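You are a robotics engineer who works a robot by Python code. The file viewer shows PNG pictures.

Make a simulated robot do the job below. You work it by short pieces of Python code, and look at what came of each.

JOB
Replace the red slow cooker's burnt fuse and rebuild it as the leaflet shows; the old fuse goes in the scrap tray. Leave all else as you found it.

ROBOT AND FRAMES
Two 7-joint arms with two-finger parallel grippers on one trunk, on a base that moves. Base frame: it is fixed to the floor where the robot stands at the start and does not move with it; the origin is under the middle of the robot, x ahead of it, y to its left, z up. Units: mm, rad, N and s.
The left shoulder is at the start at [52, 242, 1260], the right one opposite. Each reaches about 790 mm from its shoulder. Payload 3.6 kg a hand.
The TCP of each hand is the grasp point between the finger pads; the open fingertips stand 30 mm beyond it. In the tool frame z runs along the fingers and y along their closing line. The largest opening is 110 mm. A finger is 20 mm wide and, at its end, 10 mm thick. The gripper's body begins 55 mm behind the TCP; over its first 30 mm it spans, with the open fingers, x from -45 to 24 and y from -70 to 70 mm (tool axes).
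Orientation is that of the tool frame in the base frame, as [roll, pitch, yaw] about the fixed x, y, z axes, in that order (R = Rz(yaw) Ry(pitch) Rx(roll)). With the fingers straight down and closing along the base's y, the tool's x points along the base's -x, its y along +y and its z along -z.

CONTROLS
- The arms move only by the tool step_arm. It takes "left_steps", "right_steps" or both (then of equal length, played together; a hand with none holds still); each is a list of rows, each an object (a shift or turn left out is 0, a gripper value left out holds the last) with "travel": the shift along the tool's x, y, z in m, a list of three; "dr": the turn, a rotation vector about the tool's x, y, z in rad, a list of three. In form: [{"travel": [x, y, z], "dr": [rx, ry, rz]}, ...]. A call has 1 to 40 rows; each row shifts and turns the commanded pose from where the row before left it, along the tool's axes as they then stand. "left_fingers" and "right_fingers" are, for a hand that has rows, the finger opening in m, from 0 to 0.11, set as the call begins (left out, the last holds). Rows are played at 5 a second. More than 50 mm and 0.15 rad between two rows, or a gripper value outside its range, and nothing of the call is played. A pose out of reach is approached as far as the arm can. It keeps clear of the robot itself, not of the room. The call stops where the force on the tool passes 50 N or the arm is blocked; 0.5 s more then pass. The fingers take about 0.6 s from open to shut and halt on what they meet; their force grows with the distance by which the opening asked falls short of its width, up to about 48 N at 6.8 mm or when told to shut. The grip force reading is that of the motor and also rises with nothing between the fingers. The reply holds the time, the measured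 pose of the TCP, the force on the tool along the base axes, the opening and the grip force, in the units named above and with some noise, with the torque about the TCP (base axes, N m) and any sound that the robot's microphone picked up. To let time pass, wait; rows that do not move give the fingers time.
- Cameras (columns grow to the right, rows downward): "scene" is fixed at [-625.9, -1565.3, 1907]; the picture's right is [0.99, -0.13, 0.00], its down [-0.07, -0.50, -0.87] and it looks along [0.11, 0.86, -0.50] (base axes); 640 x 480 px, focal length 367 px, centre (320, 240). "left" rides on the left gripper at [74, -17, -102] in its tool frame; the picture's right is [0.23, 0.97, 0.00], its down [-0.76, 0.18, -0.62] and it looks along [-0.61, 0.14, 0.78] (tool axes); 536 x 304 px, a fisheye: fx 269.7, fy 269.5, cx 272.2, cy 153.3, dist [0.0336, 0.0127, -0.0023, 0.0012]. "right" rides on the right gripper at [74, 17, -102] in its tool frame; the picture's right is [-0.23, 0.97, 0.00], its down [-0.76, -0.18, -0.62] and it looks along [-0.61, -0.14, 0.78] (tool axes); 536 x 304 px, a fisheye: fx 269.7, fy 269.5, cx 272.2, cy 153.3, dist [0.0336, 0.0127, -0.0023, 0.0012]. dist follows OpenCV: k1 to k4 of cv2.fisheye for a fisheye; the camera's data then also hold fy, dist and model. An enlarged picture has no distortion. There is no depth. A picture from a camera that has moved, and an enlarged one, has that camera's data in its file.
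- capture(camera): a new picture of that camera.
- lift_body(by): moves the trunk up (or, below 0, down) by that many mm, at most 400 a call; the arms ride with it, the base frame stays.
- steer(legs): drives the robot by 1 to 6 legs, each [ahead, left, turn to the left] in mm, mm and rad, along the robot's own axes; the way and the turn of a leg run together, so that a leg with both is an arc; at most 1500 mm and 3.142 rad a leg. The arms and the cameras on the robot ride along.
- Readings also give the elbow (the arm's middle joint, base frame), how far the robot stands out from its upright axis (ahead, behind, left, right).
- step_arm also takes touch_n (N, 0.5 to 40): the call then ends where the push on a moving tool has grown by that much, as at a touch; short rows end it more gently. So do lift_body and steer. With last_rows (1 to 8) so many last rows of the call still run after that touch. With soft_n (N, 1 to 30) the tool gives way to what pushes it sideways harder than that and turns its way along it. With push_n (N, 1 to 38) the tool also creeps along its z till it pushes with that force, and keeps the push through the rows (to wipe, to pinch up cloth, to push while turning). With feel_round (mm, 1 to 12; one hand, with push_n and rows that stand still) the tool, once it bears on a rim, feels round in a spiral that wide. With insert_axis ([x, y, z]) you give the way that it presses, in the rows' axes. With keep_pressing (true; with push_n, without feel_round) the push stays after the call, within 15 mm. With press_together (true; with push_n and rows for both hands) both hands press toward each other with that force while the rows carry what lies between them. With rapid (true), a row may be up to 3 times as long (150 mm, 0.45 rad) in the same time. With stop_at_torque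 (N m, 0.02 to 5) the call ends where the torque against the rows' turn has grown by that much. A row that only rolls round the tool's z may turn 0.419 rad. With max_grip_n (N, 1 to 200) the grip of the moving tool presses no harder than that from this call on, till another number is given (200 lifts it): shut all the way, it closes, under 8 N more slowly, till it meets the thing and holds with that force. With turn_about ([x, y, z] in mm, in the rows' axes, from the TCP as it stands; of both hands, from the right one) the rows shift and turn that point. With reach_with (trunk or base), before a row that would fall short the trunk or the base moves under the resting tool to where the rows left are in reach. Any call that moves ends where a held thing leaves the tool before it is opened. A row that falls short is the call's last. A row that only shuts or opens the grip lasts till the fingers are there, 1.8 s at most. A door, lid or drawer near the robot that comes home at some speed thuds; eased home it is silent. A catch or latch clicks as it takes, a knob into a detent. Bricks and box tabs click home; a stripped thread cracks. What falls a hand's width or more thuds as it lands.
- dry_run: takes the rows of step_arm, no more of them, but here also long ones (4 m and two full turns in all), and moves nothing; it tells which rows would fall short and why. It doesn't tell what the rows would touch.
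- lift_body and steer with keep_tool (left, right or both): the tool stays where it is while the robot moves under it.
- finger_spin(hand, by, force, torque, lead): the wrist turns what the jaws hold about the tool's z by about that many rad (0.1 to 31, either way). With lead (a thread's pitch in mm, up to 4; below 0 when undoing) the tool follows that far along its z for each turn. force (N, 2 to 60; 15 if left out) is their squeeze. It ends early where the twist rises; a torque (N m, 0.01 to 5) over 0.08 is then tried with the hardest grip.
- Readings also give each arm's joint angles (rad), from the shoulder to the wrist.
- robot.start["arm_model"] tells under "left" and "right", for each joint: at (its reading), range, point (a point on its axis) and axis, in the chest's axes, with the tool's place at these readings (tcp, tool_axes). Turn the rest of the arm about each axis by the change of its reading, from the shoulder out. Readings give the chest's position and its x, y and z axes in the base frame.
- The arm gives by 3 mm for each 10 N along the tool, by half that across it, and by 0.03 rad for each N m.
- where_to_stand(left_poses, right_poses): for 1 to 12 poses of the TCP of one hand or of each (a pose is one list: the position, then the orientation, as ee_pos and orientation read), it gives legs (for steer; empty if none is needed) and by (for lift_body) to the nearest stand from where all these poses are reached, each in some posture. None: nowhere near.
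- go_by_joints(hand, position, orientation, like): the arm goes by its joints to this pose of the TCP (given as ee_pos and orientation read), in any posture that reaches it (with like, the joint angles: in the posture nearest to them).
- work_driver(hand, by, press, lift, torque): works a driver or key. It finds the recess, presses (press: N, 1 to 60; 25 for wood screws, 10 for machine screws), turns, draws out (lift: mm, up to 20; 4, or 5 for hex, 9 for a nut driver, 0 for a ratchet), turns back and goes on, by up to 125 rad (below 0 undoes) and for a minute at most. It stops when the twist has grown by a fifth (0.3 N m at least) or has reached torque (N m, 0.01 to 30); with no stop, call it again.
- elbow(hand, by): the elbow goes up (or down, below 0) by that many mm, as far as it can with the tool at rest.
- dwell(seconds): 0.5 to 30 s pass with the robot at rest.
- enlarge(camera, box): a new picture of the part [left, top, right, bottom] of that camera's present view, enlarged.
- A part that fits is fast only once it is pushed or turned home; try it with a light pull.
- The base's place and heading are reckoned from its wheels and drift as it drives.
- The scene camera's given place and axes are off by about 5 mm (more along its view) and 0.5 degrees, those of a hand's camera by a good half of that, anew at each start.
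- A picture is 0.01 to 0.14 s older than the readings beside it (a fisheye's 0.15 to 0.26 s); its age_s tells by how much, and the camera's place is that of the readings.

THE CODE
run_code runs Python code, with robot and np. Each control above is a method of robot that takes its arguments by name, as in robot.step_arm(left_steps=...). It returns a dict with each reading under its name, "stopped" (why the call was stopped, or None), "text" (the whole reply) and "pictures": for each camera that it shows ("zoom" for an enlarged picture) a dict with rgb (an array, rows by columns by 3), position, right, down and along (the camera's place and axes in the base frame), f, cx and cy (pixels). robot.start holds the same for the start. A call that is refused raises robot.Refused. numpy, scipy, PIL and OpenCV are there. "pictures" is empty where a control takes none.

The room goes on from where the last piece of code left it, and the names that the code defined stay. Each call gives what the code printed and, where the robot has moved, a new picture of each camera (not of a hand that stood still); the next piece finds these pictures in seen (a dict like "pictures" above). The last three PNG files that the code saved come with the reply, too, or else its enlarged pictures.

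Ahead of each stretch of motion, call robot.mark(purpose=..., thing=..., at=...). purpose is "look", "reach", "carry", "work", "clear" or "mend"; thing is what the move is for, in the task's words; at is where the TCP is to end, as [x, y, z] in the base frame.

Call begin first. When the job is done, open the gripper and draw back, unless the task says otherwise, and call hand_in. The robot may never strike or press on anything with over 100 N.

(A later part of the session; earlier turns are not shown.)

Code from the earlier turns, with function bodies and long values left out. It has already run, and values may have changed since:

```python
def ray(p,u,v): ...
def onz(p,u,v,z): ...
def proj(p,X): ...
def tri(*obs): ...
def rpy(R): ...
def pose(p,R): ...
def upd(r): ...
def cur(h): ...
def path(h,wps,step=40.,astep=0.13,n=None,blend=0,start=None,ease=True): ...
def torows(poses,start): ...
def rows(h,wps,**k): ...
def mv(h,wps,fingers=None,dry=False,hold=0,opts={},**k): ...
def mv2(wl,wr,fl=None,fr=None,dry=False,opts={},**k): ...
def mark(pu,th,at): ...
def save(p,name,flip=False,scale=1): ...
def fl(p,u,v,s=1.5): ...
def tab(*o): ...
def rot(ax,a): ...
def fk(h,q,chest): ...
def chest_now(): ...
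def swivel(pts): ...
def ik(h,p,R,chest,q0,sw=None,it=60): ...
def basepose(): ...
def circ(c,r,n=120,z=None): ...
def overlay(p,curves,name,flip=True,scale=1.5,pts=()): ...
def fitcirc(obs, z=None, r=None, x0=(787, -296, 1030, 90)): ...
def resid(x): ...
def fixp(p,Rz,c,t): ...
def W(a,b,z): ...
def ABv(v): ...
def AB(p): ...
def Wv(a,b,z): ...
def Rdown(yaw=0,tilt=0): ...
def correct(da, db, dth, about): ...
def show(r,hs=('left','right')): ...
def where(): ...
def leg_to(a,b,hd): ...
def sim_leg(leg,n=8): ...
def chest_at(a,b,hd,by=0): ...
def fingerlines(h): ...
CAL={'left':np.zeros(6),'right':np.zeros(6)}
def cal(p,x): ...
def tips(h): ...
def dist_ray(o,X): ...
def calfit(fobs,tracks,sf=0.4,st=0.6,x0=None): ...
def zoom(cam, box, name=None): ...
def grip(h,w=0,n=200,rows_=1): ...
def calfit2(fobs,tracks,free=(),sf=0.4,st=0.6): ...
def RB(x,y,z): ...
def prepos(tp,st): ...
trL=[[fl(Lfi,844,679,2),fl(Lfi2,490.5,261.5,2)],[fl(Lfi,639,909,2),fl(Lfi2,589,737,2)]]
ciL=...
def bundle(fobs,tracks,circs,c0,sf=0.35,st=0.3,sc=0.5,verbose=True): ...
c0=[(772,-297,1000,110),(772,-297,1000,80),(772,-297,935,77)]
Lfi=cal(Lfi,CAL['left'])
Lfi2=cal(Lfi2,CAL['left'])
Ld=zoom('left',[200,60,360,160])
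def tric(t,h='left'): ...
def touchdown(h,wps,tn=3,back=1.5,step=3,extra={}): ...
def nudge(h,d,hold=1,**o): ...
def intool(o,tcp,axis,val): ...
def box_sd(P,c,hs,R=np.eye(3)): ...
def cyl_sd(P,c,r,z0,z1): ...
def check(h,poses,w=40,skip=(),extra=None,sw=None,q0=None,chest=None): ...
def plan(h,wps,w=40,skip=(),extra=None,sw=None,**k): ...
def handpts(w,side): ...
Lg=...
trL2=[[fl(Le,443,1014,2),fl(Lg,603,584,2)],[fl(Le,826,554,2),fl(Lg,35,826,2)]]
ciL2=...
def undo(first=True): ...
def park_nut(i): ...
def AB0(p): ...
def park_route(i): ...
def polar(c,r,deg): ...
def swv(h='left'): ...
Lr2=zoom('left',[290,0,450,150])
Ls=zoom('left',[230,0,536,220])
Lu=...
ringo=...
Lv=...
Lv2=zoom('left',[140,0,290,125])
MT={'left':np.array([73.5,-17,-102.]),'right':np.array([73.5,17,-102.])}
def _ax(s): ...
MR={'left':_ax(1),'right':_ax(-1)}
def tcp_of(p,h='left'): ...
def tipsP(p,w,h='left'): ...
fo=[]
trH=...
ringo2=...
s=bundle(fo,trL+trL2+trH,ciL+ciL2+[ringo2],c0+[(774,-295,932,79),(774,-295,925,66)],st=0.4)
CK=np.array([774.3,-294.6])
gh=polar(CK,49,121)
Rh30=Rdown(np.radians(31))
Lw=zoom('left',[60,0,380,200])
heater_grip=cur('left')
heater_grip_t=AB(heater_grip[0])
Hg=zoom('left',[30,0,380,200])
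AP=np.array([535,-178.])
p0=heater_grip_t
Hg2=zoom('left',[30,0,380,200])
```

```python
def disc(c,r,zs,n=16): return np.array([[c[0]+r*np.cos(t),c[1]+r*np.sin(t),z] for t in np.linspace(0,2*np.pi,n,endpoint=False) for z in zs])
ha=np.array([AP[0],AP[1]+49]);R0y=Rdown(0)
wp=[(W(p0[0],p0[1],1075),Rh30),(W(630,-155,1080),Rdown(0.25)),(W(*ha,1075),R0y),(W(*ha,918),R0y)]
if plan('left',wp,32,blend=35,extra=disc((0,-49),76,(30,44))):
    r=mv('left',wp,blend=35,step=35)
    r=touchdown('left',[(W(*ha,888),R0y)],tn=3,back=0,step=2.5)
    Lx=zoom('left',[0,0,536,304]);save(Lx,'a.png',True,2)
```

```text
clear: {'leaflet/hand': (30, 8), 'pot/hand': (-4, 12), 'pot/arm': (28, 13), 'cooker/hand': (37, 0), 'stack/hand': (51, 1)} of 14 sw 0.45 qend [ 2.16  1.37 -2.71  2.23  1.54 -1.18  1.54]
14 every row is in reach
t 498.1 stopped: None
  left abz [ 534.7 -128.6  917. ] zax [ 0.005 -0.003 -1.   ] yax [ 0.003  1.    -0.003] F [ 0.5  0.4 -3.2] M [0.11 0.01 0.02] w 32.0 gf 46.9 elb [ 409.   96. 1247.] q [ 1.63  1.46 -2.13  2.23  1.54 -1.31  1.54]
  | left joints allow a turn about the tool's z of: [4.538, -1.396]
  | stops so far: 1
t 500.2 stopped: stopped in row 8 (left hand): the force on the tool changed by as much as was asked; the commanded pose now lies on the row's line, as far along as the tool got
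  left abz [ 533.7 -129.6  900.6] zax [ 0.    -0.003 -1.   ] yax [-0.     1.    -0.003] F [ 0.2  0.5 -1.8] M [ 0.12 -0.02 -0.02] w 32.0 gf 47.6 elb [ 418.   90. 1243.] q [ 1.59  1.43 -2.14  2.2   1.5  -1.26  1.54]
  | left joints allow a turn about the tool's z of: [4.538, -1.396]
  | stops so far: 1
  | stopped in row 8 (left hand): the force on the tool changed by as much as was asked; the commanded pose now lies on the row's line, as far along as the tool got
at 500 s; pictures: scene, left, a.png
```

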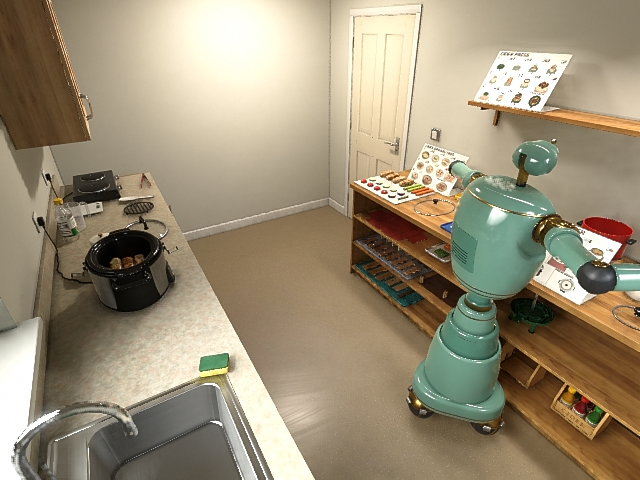

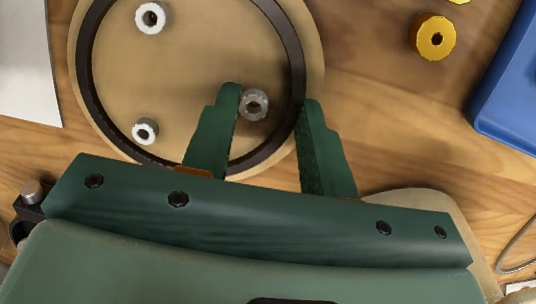

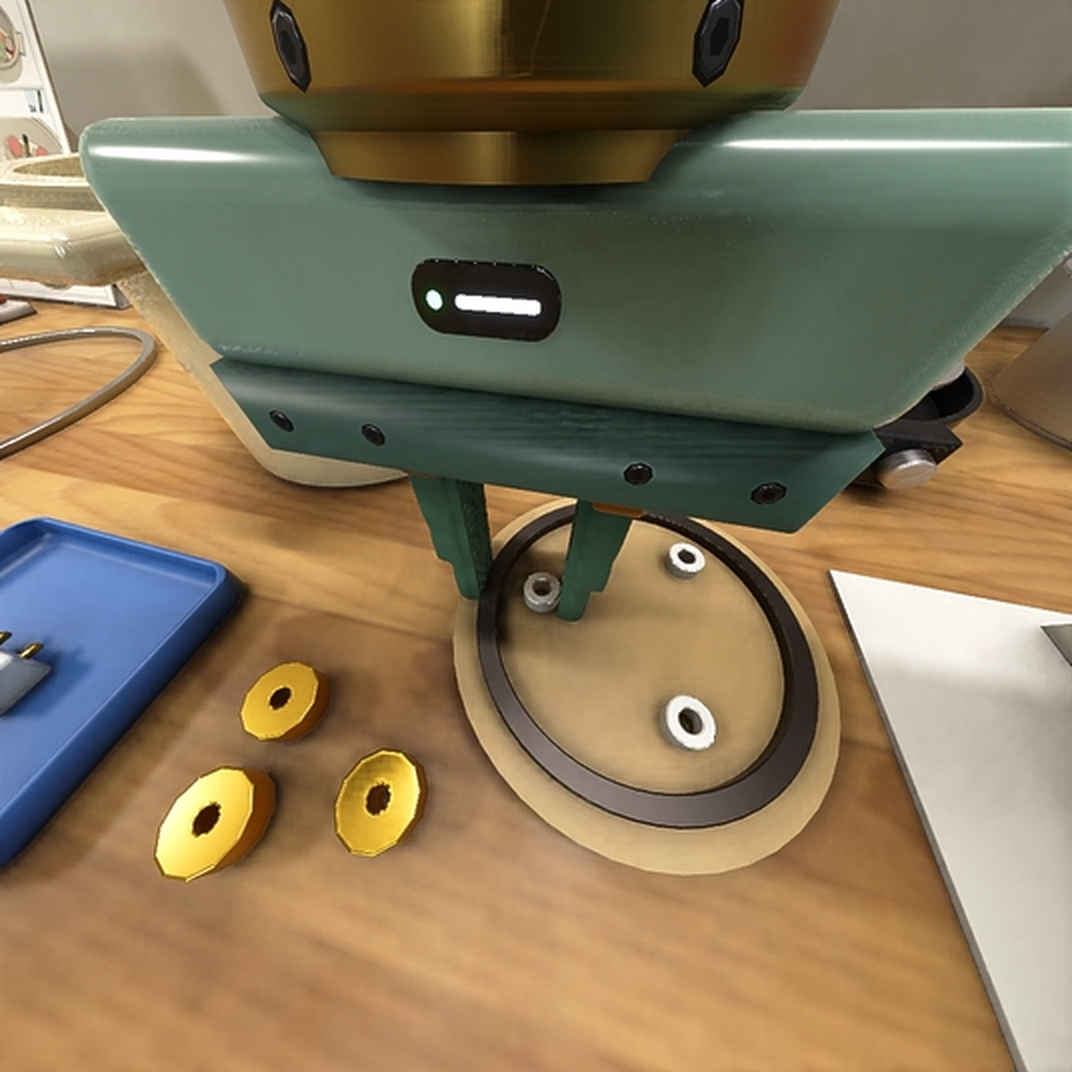

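```python
def plan(h,wps,w=40,skip=(),extra=None,sw=None,mind=5,**k):
    ps,st=path(h,wps,**k);res=check(h,ps,w,skip,extra,sw);r=robot.dry_run(**{h+'_steps':torows(ps,st)});print(len(ps),r['text'])
    bad={k:v for k,v in res.items() if v[0]<mind and v[1]>0}
    if bad: print('TOO CLOSE',bad)
    return 'every row' in r['text'] and not bad
r=nudge('left',(0,0,-1.5),hold=1)
heater_park=cur('left');heater_park_t=AB(heater_park[0])
mark('clear','heater',W(*ha,1060))
r=grip('left',43,200)
Hp=zoom('left',[30,0,380,200]);save(Hp,'b.png',True,2)
Rs=Rdown(np.radians(31))
wp=[(W(ha[0]-3,ha[1]-3,935),R0y),(W(ha[0]-5,ha[1]-20,1075),R0y),(W(660,-200,1075),Rdown(0.3)),(W(*CK,1040),Rs),(W(*CK,990),Rs)]
if plan('left',wp,43,blend=35,mind=-3):
    mark('reach','shield',W(*CK,938))
    r=mv('left',wp,blend=35,hold=2)
    Ly=zoom('left',[130,0,410,200]);overlay(Ly,[circ((*CK,907),85),circ((*CK,921),9,30)],'a.png',scale=2)
```

```text
t 500.6 stopped: None
  left abz [ 533.7 -129.6  900.6] zax [ 0.002 -0.003 -1.   ] yax [-0.     1.    -0.003] F [-0.1  0.4  4.1] M [ 0.09 -0.   -0.01] w 32.0 gf 46.9 elb [ 418.   90. 1243.] q [ 1.59  1.43 -2.14  2.2   1.5  -1.25  1.54]
  | left joints allow a turn about the tool's z of: [4.538, -1.396]
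  | stops so far: 1
t 501.6 stopped: None
  left abz [ 534.  -130.   903.3] zax [-0.    -0.003 -1.   ] yax [ 0.002  1.    -0.003] F [ 0.1 -0.5 -0.5] M [ 0.01 -0.01  0.01] w 43.0 gf 0.0 elb [ 417.   91. 1240.] q [ 1.59  1.43 -2.14  2.2   1.5  -1.26  1.54]
  | left joints allow a turn about the tool's z of: [4.538, -1.396]
  | stops so far: 1
clear: {'leaflet/hand': (40, 7), 'pot/hand': (-1, 0), 'pot/arm': (33, 0), 'cooker/hand': (15, 13), 'stack/hand': (50, 13)} of 14 sw 0.35 qend [ 1.72  0.61 -1.99  1.17  2.21 -1.48  1.79]
14 every row is in reach
t 504.9 stopped: None
  left abz [ 774.3 -292.8  987. ] zax [-0.003 -0.003 -1.   ] yax [-0.523  0.852 -0.001] F [-0.1 -0.6  0.2] M [ 0.01 -0.    0.  ] w 43.0 gf 0.1 elb [ 563. -105. 1249.] q [ 1.64  0.64 -1.83  1.17  2.13 -1.57  1.84]
  | left joints allow a turn about the tool's z of: [4.887, -1.222]
  | stops so far: 1
at 505 s; pictures: scene, left, b.png, a.png
```

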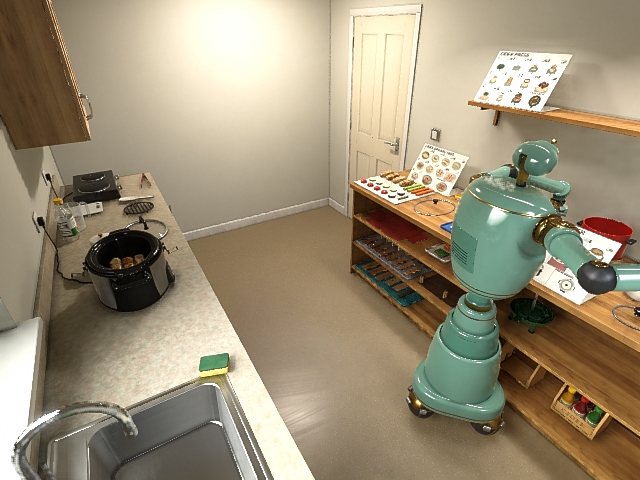

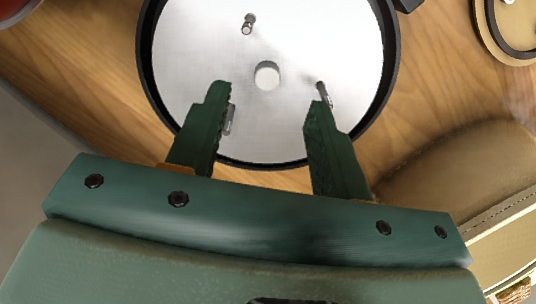

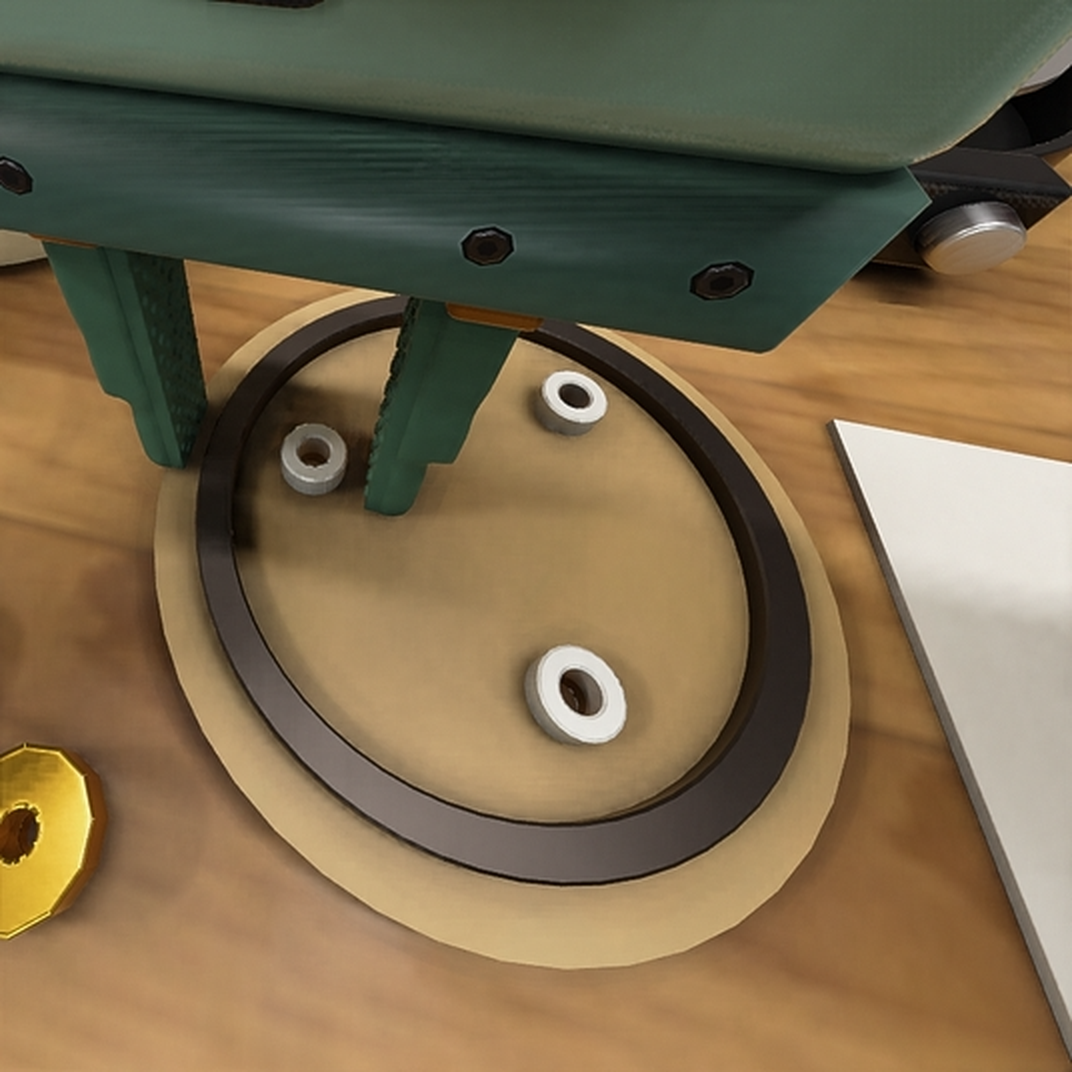

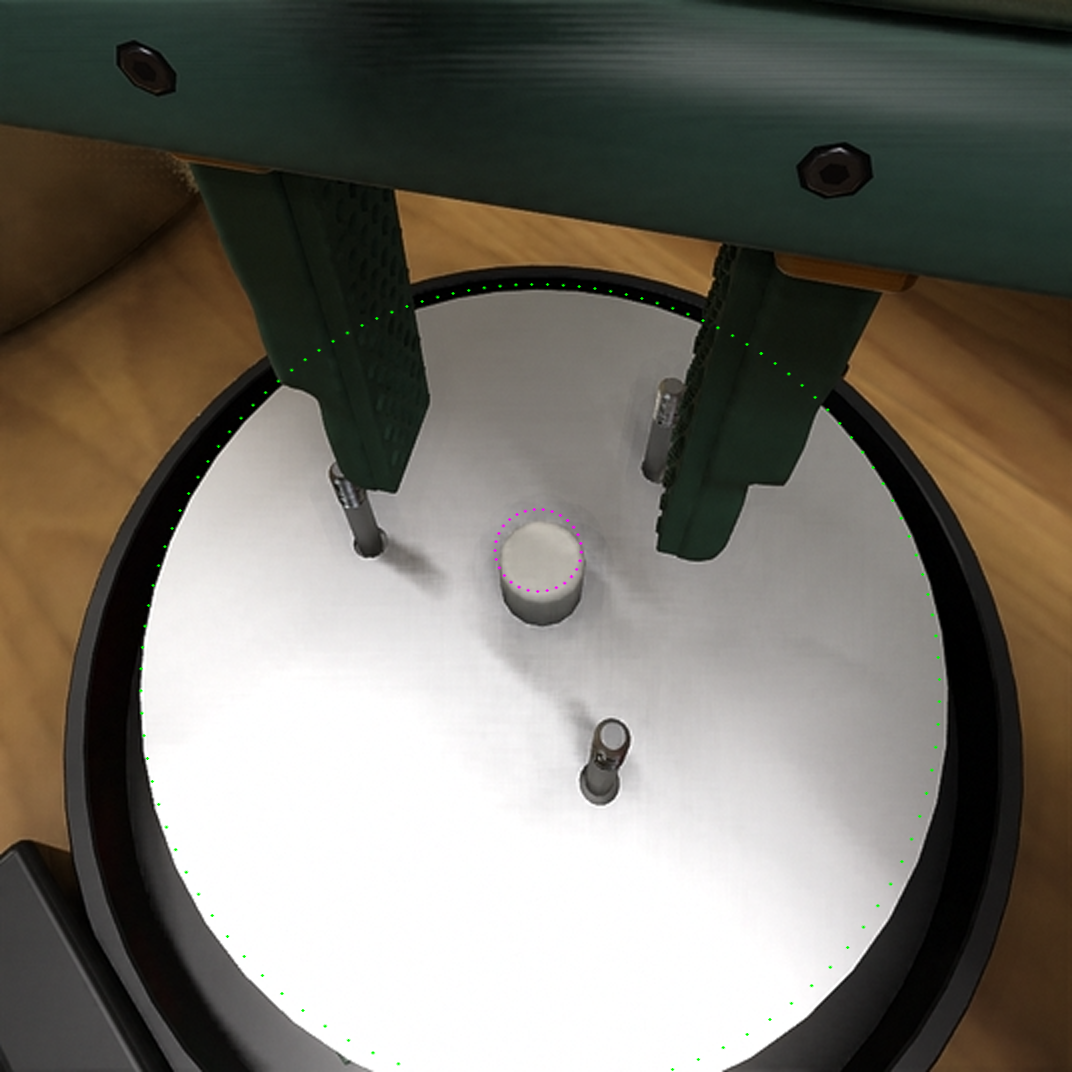

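```python
k=fitcirc([fl(Ly,*a,2) for a in [(500,562),(512,532),(540,521),(572,531),(585,560),(572,592),(542,602),(512,592)]],z=920.5,x0=(774,-294,920,9));print(k)
print('shield',fitcirc([fl(Ly,*a,2) for a in [(140,680),(170,530),(260,405),(420,306),(540,290),(690,318),(840,425),(925,570),(948,700),(920,860),(830,990),(720,1060),(350,1060),(230,955),(160,820)]],r=85,x0=(774,-294,907,85)))
print('tips',AB(onz(*fl(Ly,613,736,2),941.5)),AB(onz(*fl(Ly,670,387,2),941.5)))
kc=(k[0][:2]+CK)/2
r=mv('left',[(W(*kc,965),R0y),(W(*kc,944),R0y)],fingers=30,step=14,hold=2)
Lz=zoom('left',[150,0,390,200]);save(Lz,'a.png',True,2)
```

```text
(array([ 773.3, -296.8,  920.5,    8.9]), 0.13)
shield (array([ 773.2, -296.4,  907.6,   85. ]), 0.44)
tips [ 753.726 -331.161  941.5  ] [ 812.794 -295.484  941.5  ]
t 507.0 stopped: None
  left abz [ 771.8 -296.   943.5] zax [ 0.004  0.004 -1.   ] yax [0.002 1.    0.004] F [-0.4 -0.4 -0.7] M [-0.02 -0.04  0.  ] w 30.3 gf 0.0 elb [ 562. -114. 1215.] q [ 1.51  0.61 -1.74  1.11  2.02 -1.53  1.27]
  | left joints allow a turn about the tool's z of: [4.363, -1.92]
  | stops so far: 1
at 507 s; pictures: scene, left, a.png
```

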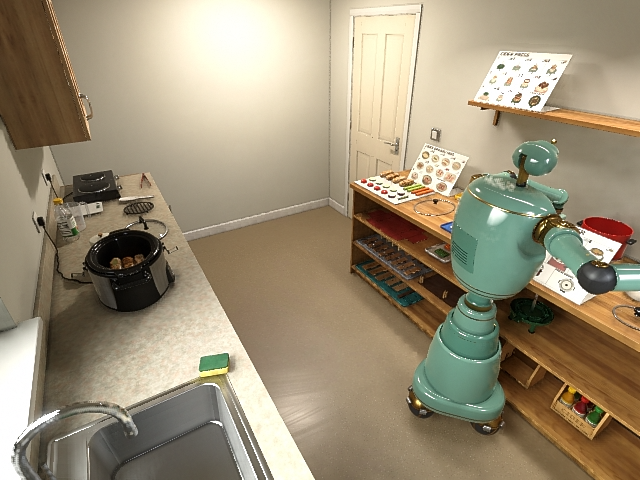

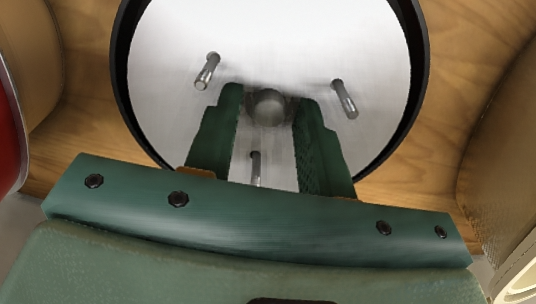

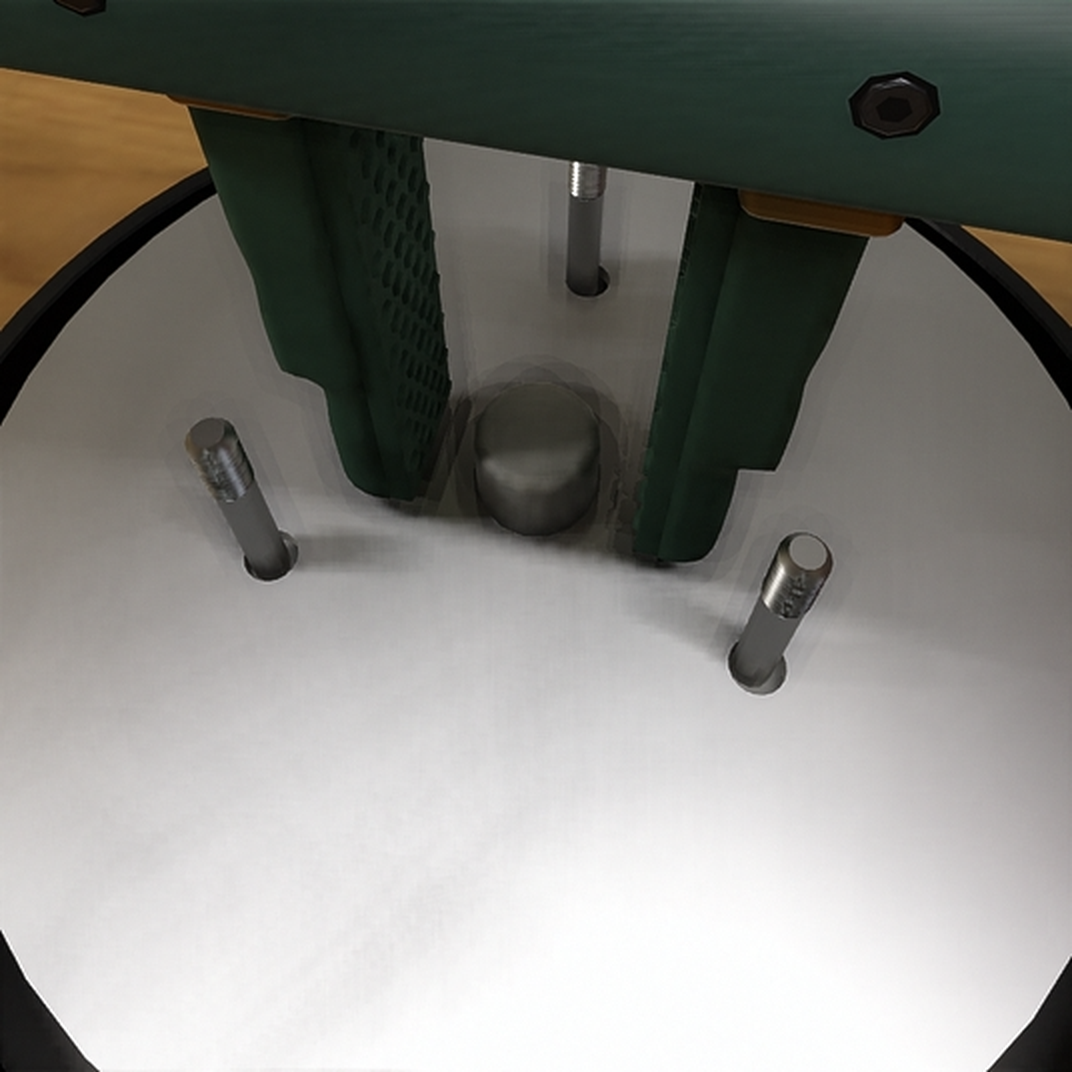

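```python
print([AB(onz(*fl(Lz,u,v,2),907.6)).round(1) for u,v in [(271,556),(757,667),(588,280)]],AB(onz(*fl(Lz,537,428,2),920.5)))
r=nudge('left',(1.8,0.5,-4),hold=1)
r=grip('left',0,35,3)
shield_grip=cur('left');shield_grip_t=AB(shield_grip[0])
Sg=zoom('left',[100,0,440,200]);save(Sg,'a.png',True,2)
mark('carry','shield',W(*AP,915))
p0=shield_grip_t
r=mv('left',[(W(p0[0],p0[1],985),None)],step=5,ease=False,hold=1,opts=dict(touch_n=10))
Sg2=zoom('left',[100,0,440,200]);save(Sg2,'b.png',True,2)
```

```text
[array([ 753.5, -261. ,  907.6]), array([ 753.6, -330.5,  907.6]), array([ 814. , -295.6,  907.6])] [ 775.396 -295.309  920.5  ]
t 507.8 stopped: None
  left abz [ 776.3 -294.4  940.5] zax [ 0.002  0.004 -1.   ] yax [0.002 1.    0.004] F [ 0.7 -0.3 -0.2] M [ 0.01 -0.01  0.01] w 30.3 gf 0.0 elb [ 564. -113. 1212.] q [ 1.5   0.6  -1.74  1.09  2.01 -1.53  1.26]
  | left joints allow a turn about the tool's z of: [4.363, -1.92]
  | stops so far: 1
t 509.0 stopped: None
  left abz [ 776.1 -294.4  940.9] zax [ 0.002  0.004 -1.   ] yax [-0.     1.     0.004] F [-1.3  0.5  1.4] M [ 0.08  0.04 -0.01] w 16.6 gf 29.0 elb [ 564. -113. 1212.] q [ 1.5   0.6  -1.74  1.09  2.01 -1.53  1.26]
  | left joints allow a turn about the tool's z of: [4.363, -1.92]
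  | stops so far: 1
t 511.3 stopped: None
  left abz [ 775.8 -294.6  984. ] zax [ 0.002  0.004 -1.   ] yax [0.002 1.    0.004] F [-0.4 -0.  -1.9] M [ 0.01 -0.01  0.02] w 16.6 gf 29.1 elb [ 565. -109. 1238.] q [ 1.59  0.63 -1.76  1.15  2.09 -1.61  1.31]
  | left joints allow a turn about the tool's z of: [4.363, -1.92]
  | stops so far: 1
at 511 s; pictures: scene, left, a.png, b.png
```

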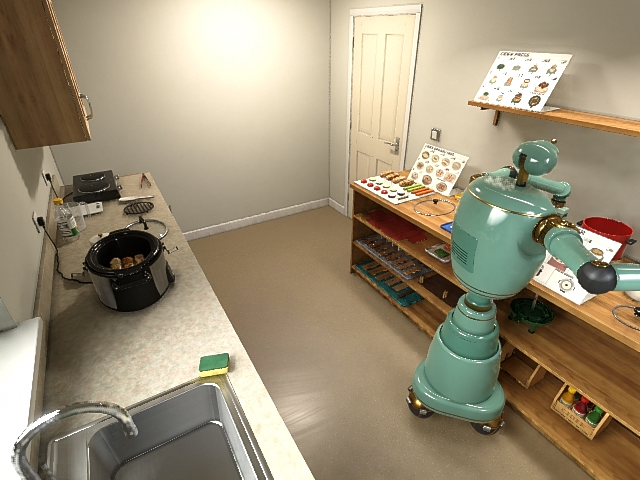

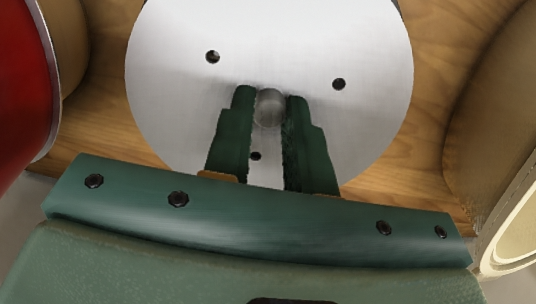

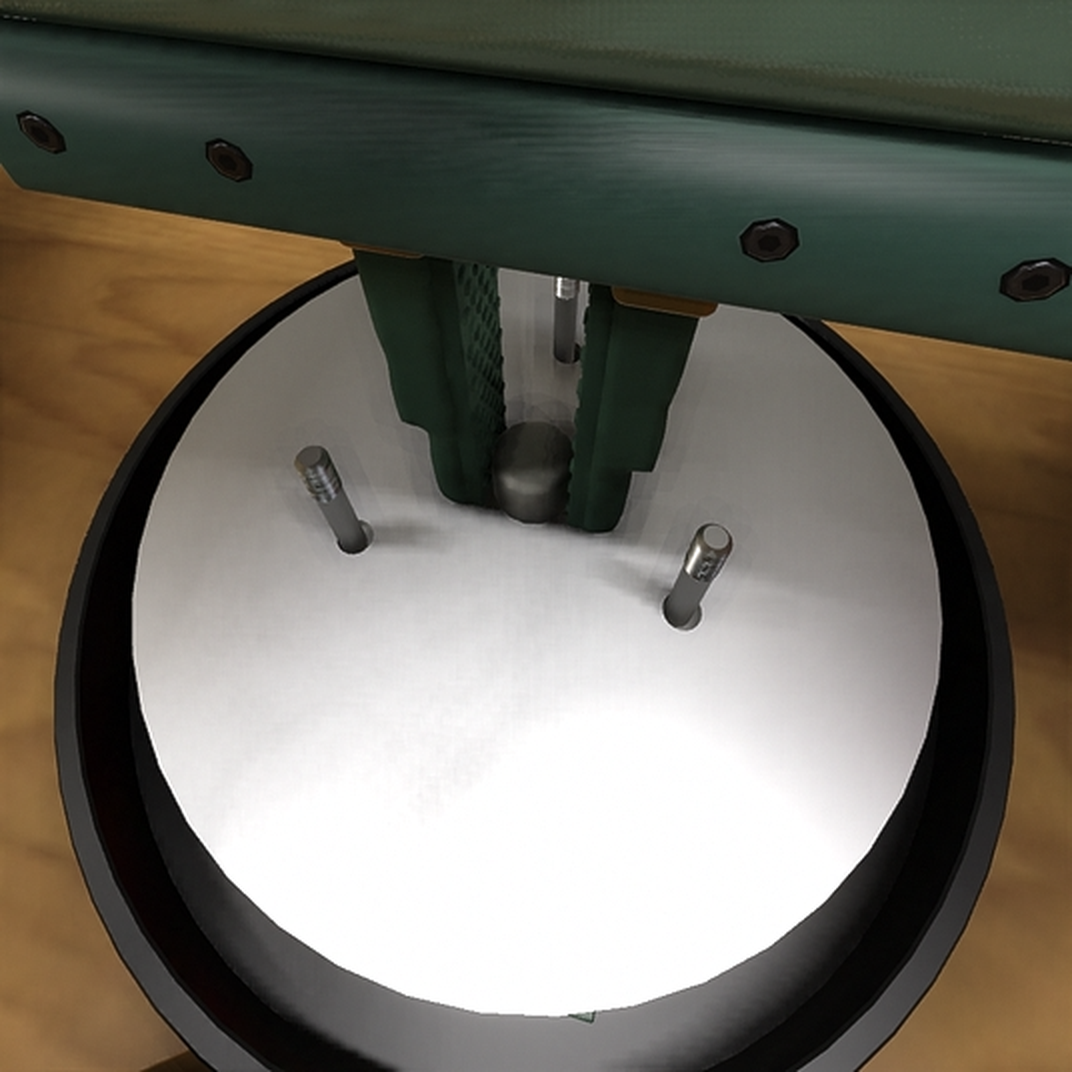

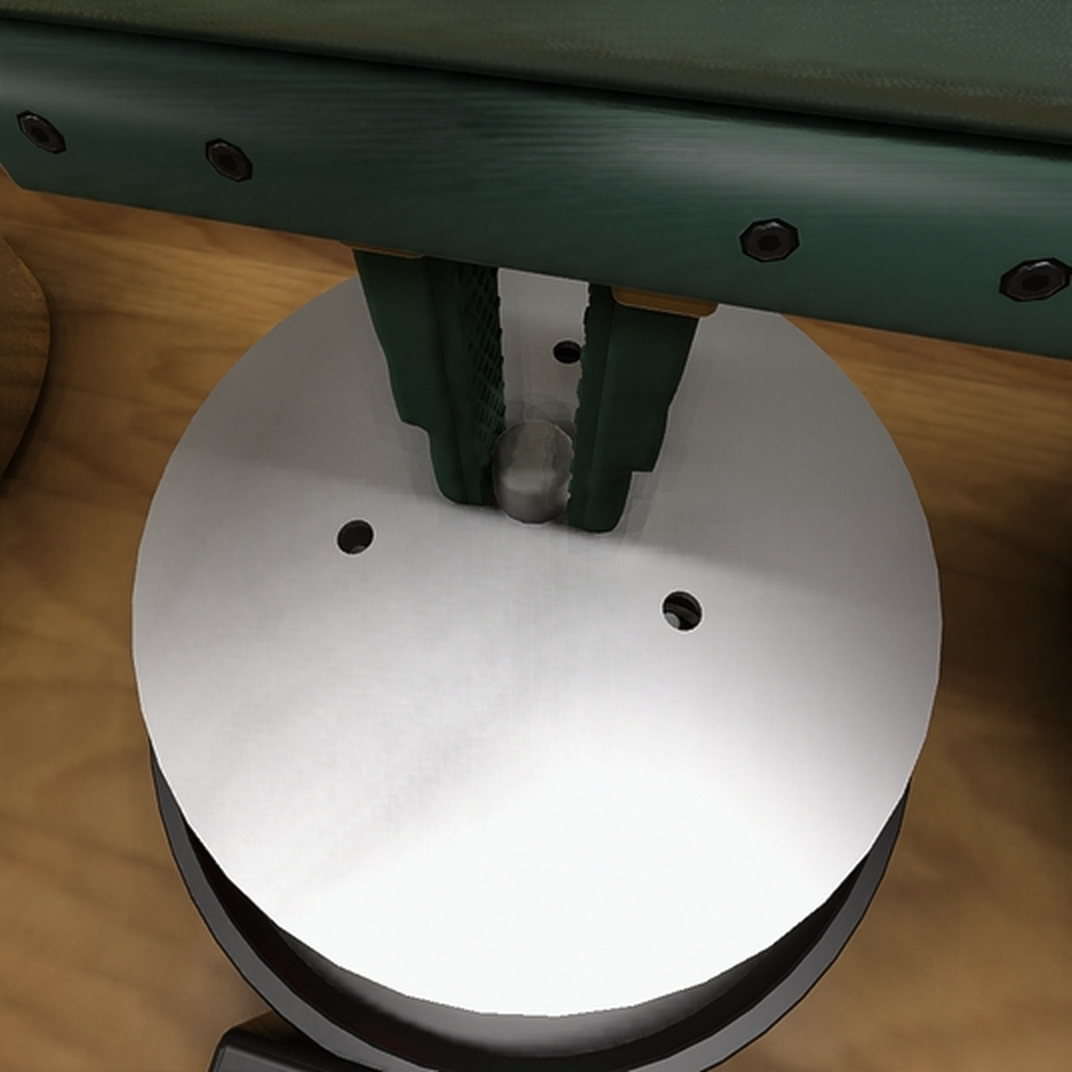

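```python
sp=np.array([534,-178.])
wp=[(W(p0[0],p0[1],1080),R0y),(W(630,-190,1085),R0y),(W(*sp,1075),R0y),(W(*sp,926),R0y)]
if plan('left',wp,18,blend=35,extra=disc((0,0),85,(33,))):
    r=mv('left',wp,blend=35,step=35)
    r=touchdown('left',[(W(*sp,902),R0y)],tn=2.5,back=0,step=2.5)
```

```text
clear: {'leaflet/hand': (23, 9), 'leaflet/arm': (49, 14), 'pot/hand': (22, 10), 'cooker/hand': (29, 0), 'stack/hand': (43, 2)} of 15 sw 0.17 qend [ 1.2   1.34 -1.63  2.25  1.59 -1.5   1.73]
15 every row is in reach
t 515.0 stopped: None
  left abz [ 534.6 -177.2  925.4] zax [ 0.001 -0.001 -1.   ] yax [ 0.001  1.    -0.001] F [-0.5  0.1 -2.2] M [-0.02  0.02  0.04] w 16.6 gf 28.3 elb [ 448.   71. 1236.] q [ 1.55  1.32 -2.01  2.26  1.57 -1.38  1.73]
  | left joints allow a turn about the tool's z of: [4.712, -1.222]
  | stops so far: 1
t 516.8 stopped: stopped in row 6 (left hand): the force on the tool changed by as much as was asked; the commanded pose now lies on the row's line, as far along as the tool got
  left abz [ 534.3 -177.7  914.7] zax [ 0.001 -0.001 -1.   ] yax [ 0.001  1.    -0.001] F [-0.   0.8 -1.9] M [0.02 0.01 0.01] w 16.6 gf 28.5 elb [ 453.   71. 1235.] q [ 1.52  1.3  -2.02  2.23  1.54 -1.35  1.72]
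  | left joints allow a turn about the tool's z of: [4.712, -1.222]
  | stops so far: 1
  | stopped in row 6 (left hand): the force on the tool changed by as much as was asked; the commanded pose now lies on the row's line, as far along as the tool got
at 517 s; pictures: scene, left
```

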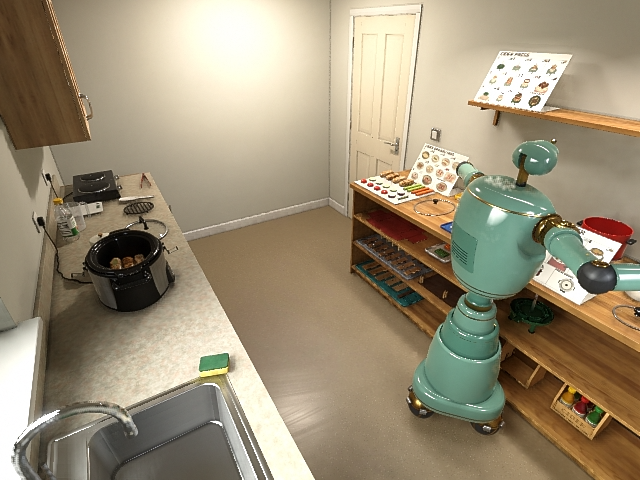

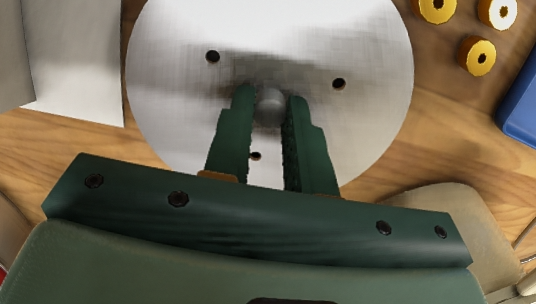

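```python
r=nudge('left',(0,0,-0.8),hold=0)
shield_park=cur('left');shield_park_t=AB(shield_park[0])
mark('clear','shield',W(*sp,1000))
r=grip('left',28,200)
Sp_=zoom('left',[100,0,440,200])
Rf90=Rdown(-np.pi/2)
wp=[(W(*sp,960),R0y),(W(545,-175,1060),Rdown(-0.2)),(W(660,-215,1070),Rdown(-0.8)),(W(*CK,1040),Rf90),(W(*CK,995),Rf90)]
if plan('left',wp,28,blend=35):
    mark('reach','burnt fuse',W(*CK,920))
    r=mv('left',wp,blend=35,hold=2)
    Fa=zoom('left',[130,0,410,200]);save(Fa,'a.png',True,2)
    Fb=zoom('left',[205,10,335,130]);save(Fb,'b.png',True,2)
```

```text
t 517.0 stopped: None
  left abz [ 534.4 -177.6  914.7] zax [ 0.001 -0.001 -1.   ] yax [ 0.001  1.    -0.001] F [-0.  -0.1 -1.2] M [-0.01  0.05 -0.01] w 16.6 gf 28.4 elb [ 453.   71. 1235.] q [ 1.52  1.3  -2.02  2.23  1.54 -1.36  1.72]
  | left joints allow a turn about the tool's z of: [4.712, -1.222]
  | stops so far: 1
t 517.6 stopped: None
  left abz [ 534.6 -177.8  914.4] zax [ 0.001 -0.001 -1.   ] yax [ 0.001  1.    -0.001] F [0.6 0.6 0.3] M [0.03 0.03 0.02] w 27.8 gf 0.0 elb [ 450.   69. 1236.] q [ 1.52  1.3  -2.02  2.23  1.54 -1.35  1.72]
  | left joints allow a turn about the tool's z of: [4.712, -1.222]
  | stops so far: 1
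clear: {'leaflet/hand': (25, 5), 'leaflet/arm': (49, 0), 'pot/hand': (25, 1), 'cooker/hand': (20, 16)} of 17 sw 0.28 qend [ 1.69  0.63 -1.9   1.16  2.17 -1.54 -0.3 ]
17 every row is in reach
t 521.6 stopped: None
  left abz [ 774.5 -295.2  994.8] zax [-0.001  0.002 -1.   ] yax [ 1.    -0.002 -0.001] F [-1.2  0.2  0.6] M [-0.02  0.02  0.  ] w 27.8 gf 0.1 elb [ 561. -103. 1226.] q [ 1.51  0.65 -1.56  1.17  2.03 -1.75 -0.2 ]
  | left joints allow a turn about the tool's z of: [2.793, -3.491]
  | stops so far: 1
at 522 s; pictures: scene, left, a.png, b.png
```

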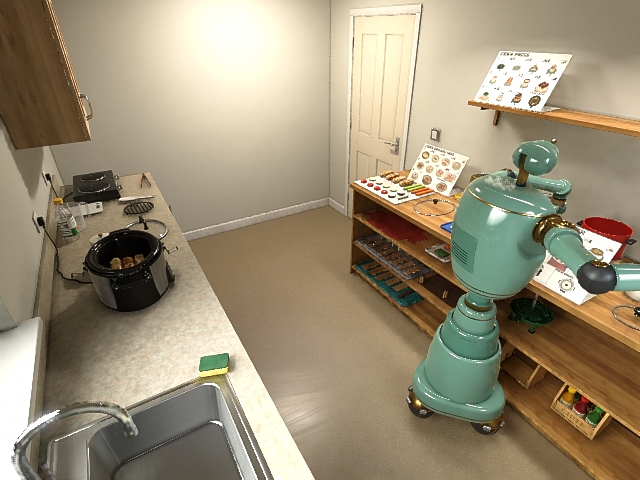

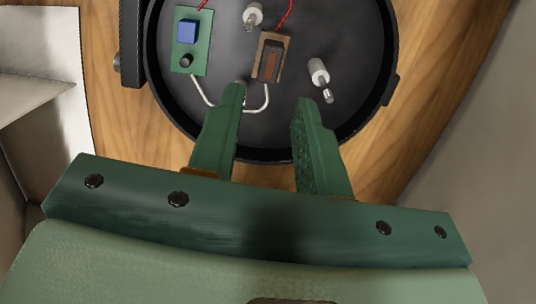

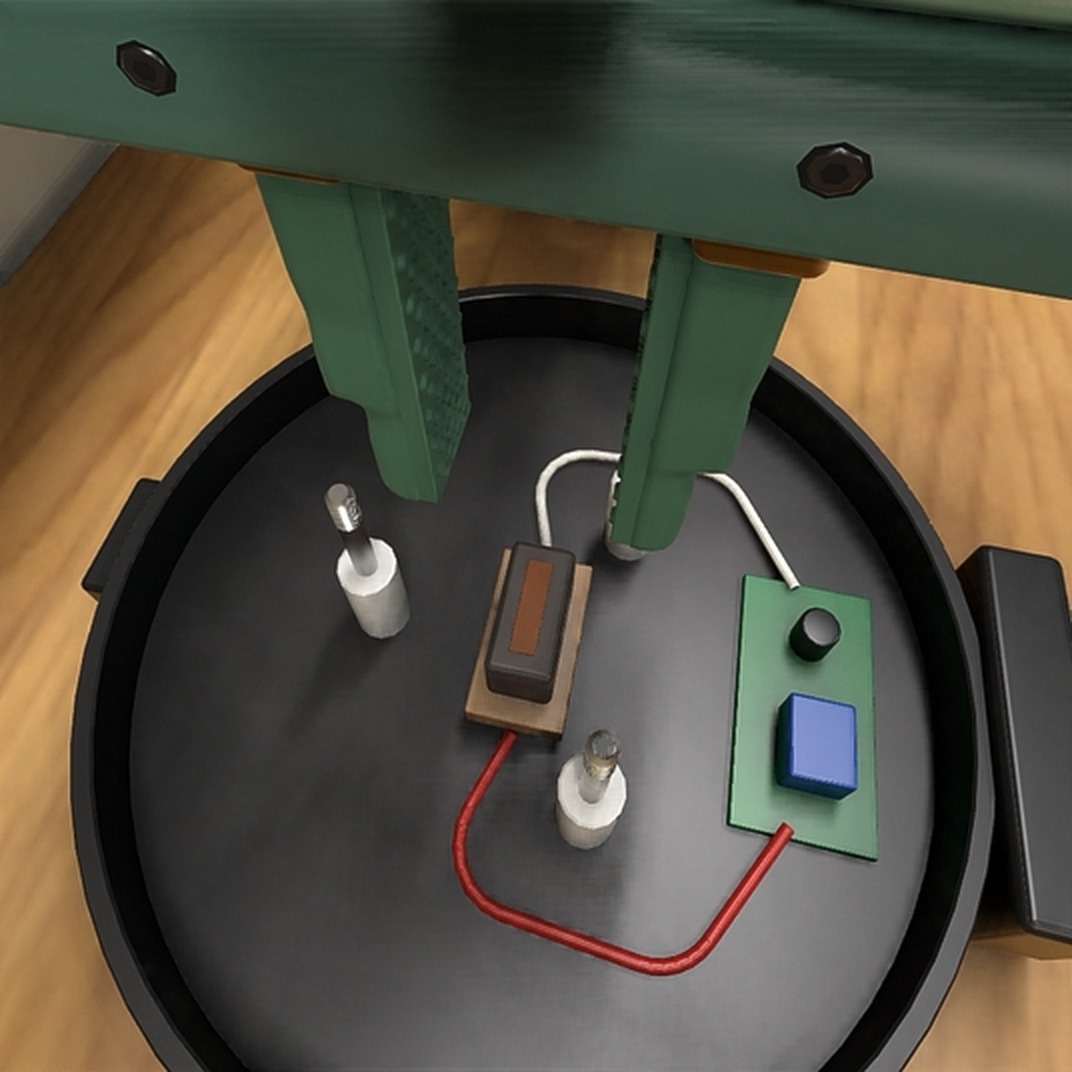

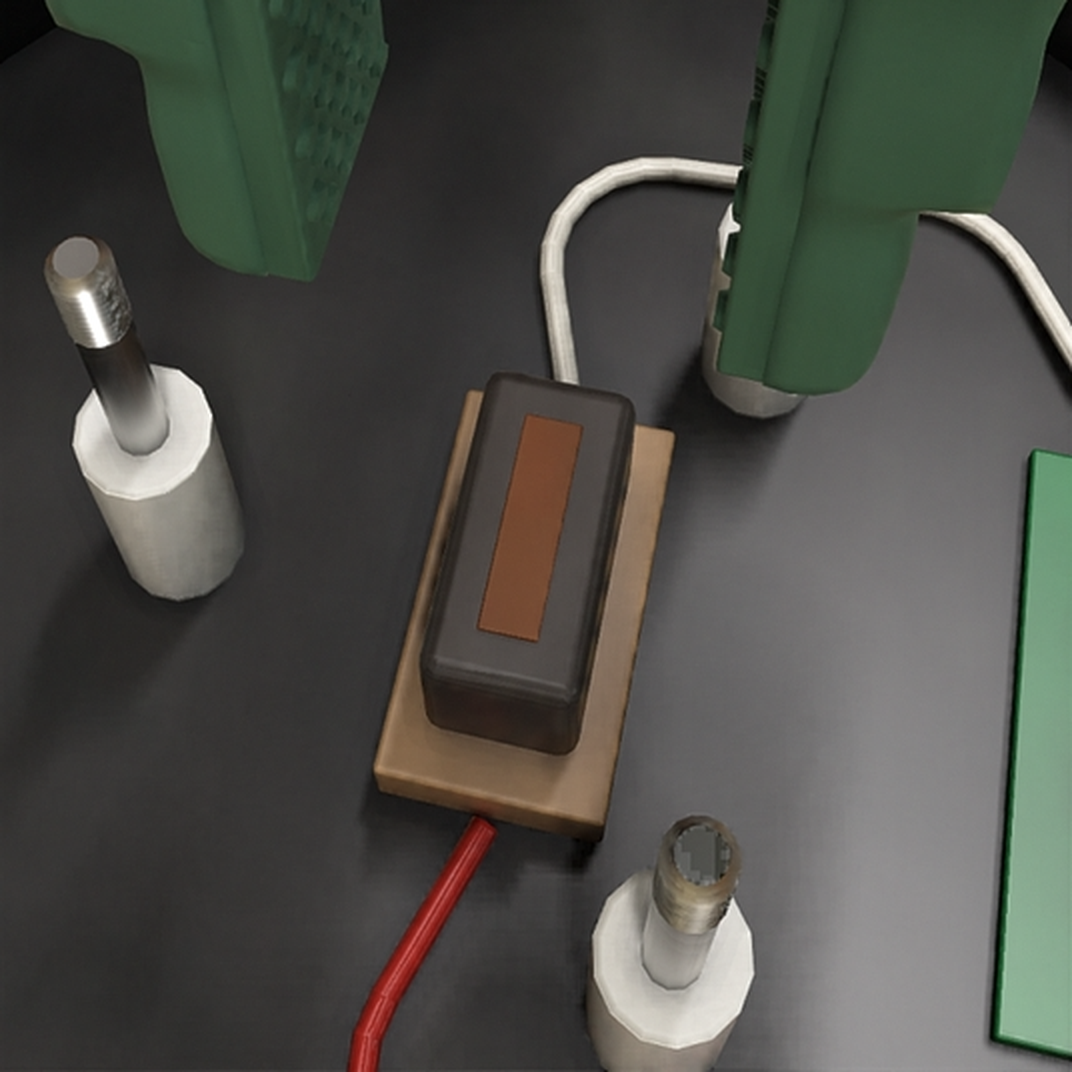

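```python
for z in (899,903):
    P=np.array([AB(onz(*fl(Fb,u,v,2),z)) for u,v in [(526,415),(583,426),(538,641),(478,628)]]);print(z,P.mean(0).round(1),(P[2]+P[3]-P[0]-P[1]).round(1)/2)
print('tips',AB(onz(*fl(Fb,76,258,2),941.5)),AB(onz(*fl(Fb,701,853,2),941.5)),'standoff',AB(onz(*fl(Fb,143,432,2),905.5)),AB(onz(*fl(Fb,673,958,2),905.5)))
print('holder',[AB(onz(*fl(Fb,u,v,2),881)).round(1) for u,v in [(468,391),(674,431),(604,825),(374,770)]])
fc=np.array([774.3,-294.8])
r=mv('left',[(W(*fc,945),Rf90)],fingers=24,step=18,hold=2)
Fc=zoom('left',[205,40,335,160]);save(Fc,'a.png',True,2)
```

```text
899 [ 775.7 -294.6  899. ] [-0.3 22.3  0. ]
903 [ 775.3 -293.2  903. ] [-0.3  21.85  0.  ]
tips [ 816.089 -293.363  941.5  ] [ 755.04  -259.075  941.5  ] standoff [ 815.412 -292.525  905.5  ] [ 754.899 -258.358  905.5  ]
holder [array([ 787.7, -314.3,  881. ]), array([ 763.8, -314.9,  881. ]), array([ 763.2, -272.8,  881. ]), array([ 787.2, -272.5,  881. ])]
t 522.9 stopped: None
  left abz [ 774.6 -295.4  945.7] zax [-0.001  0.002 -1.   ] yax [ 1.    -0.002 -0.001] F [-0.7  0.4 -0.5] M [-0.01 -0.01  0.02] w 24.0 gf 0.0 elb [ 559. -113. 1194.] q [ 1.42  0.61 -1.55  1.09  1.94 -1.65 -0.27]
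  | left joints allow a turn about the tool's z of: [2.793, -3.491]
  | stops so far: 1
at 523 s; pictures: scene, left, a.png
```

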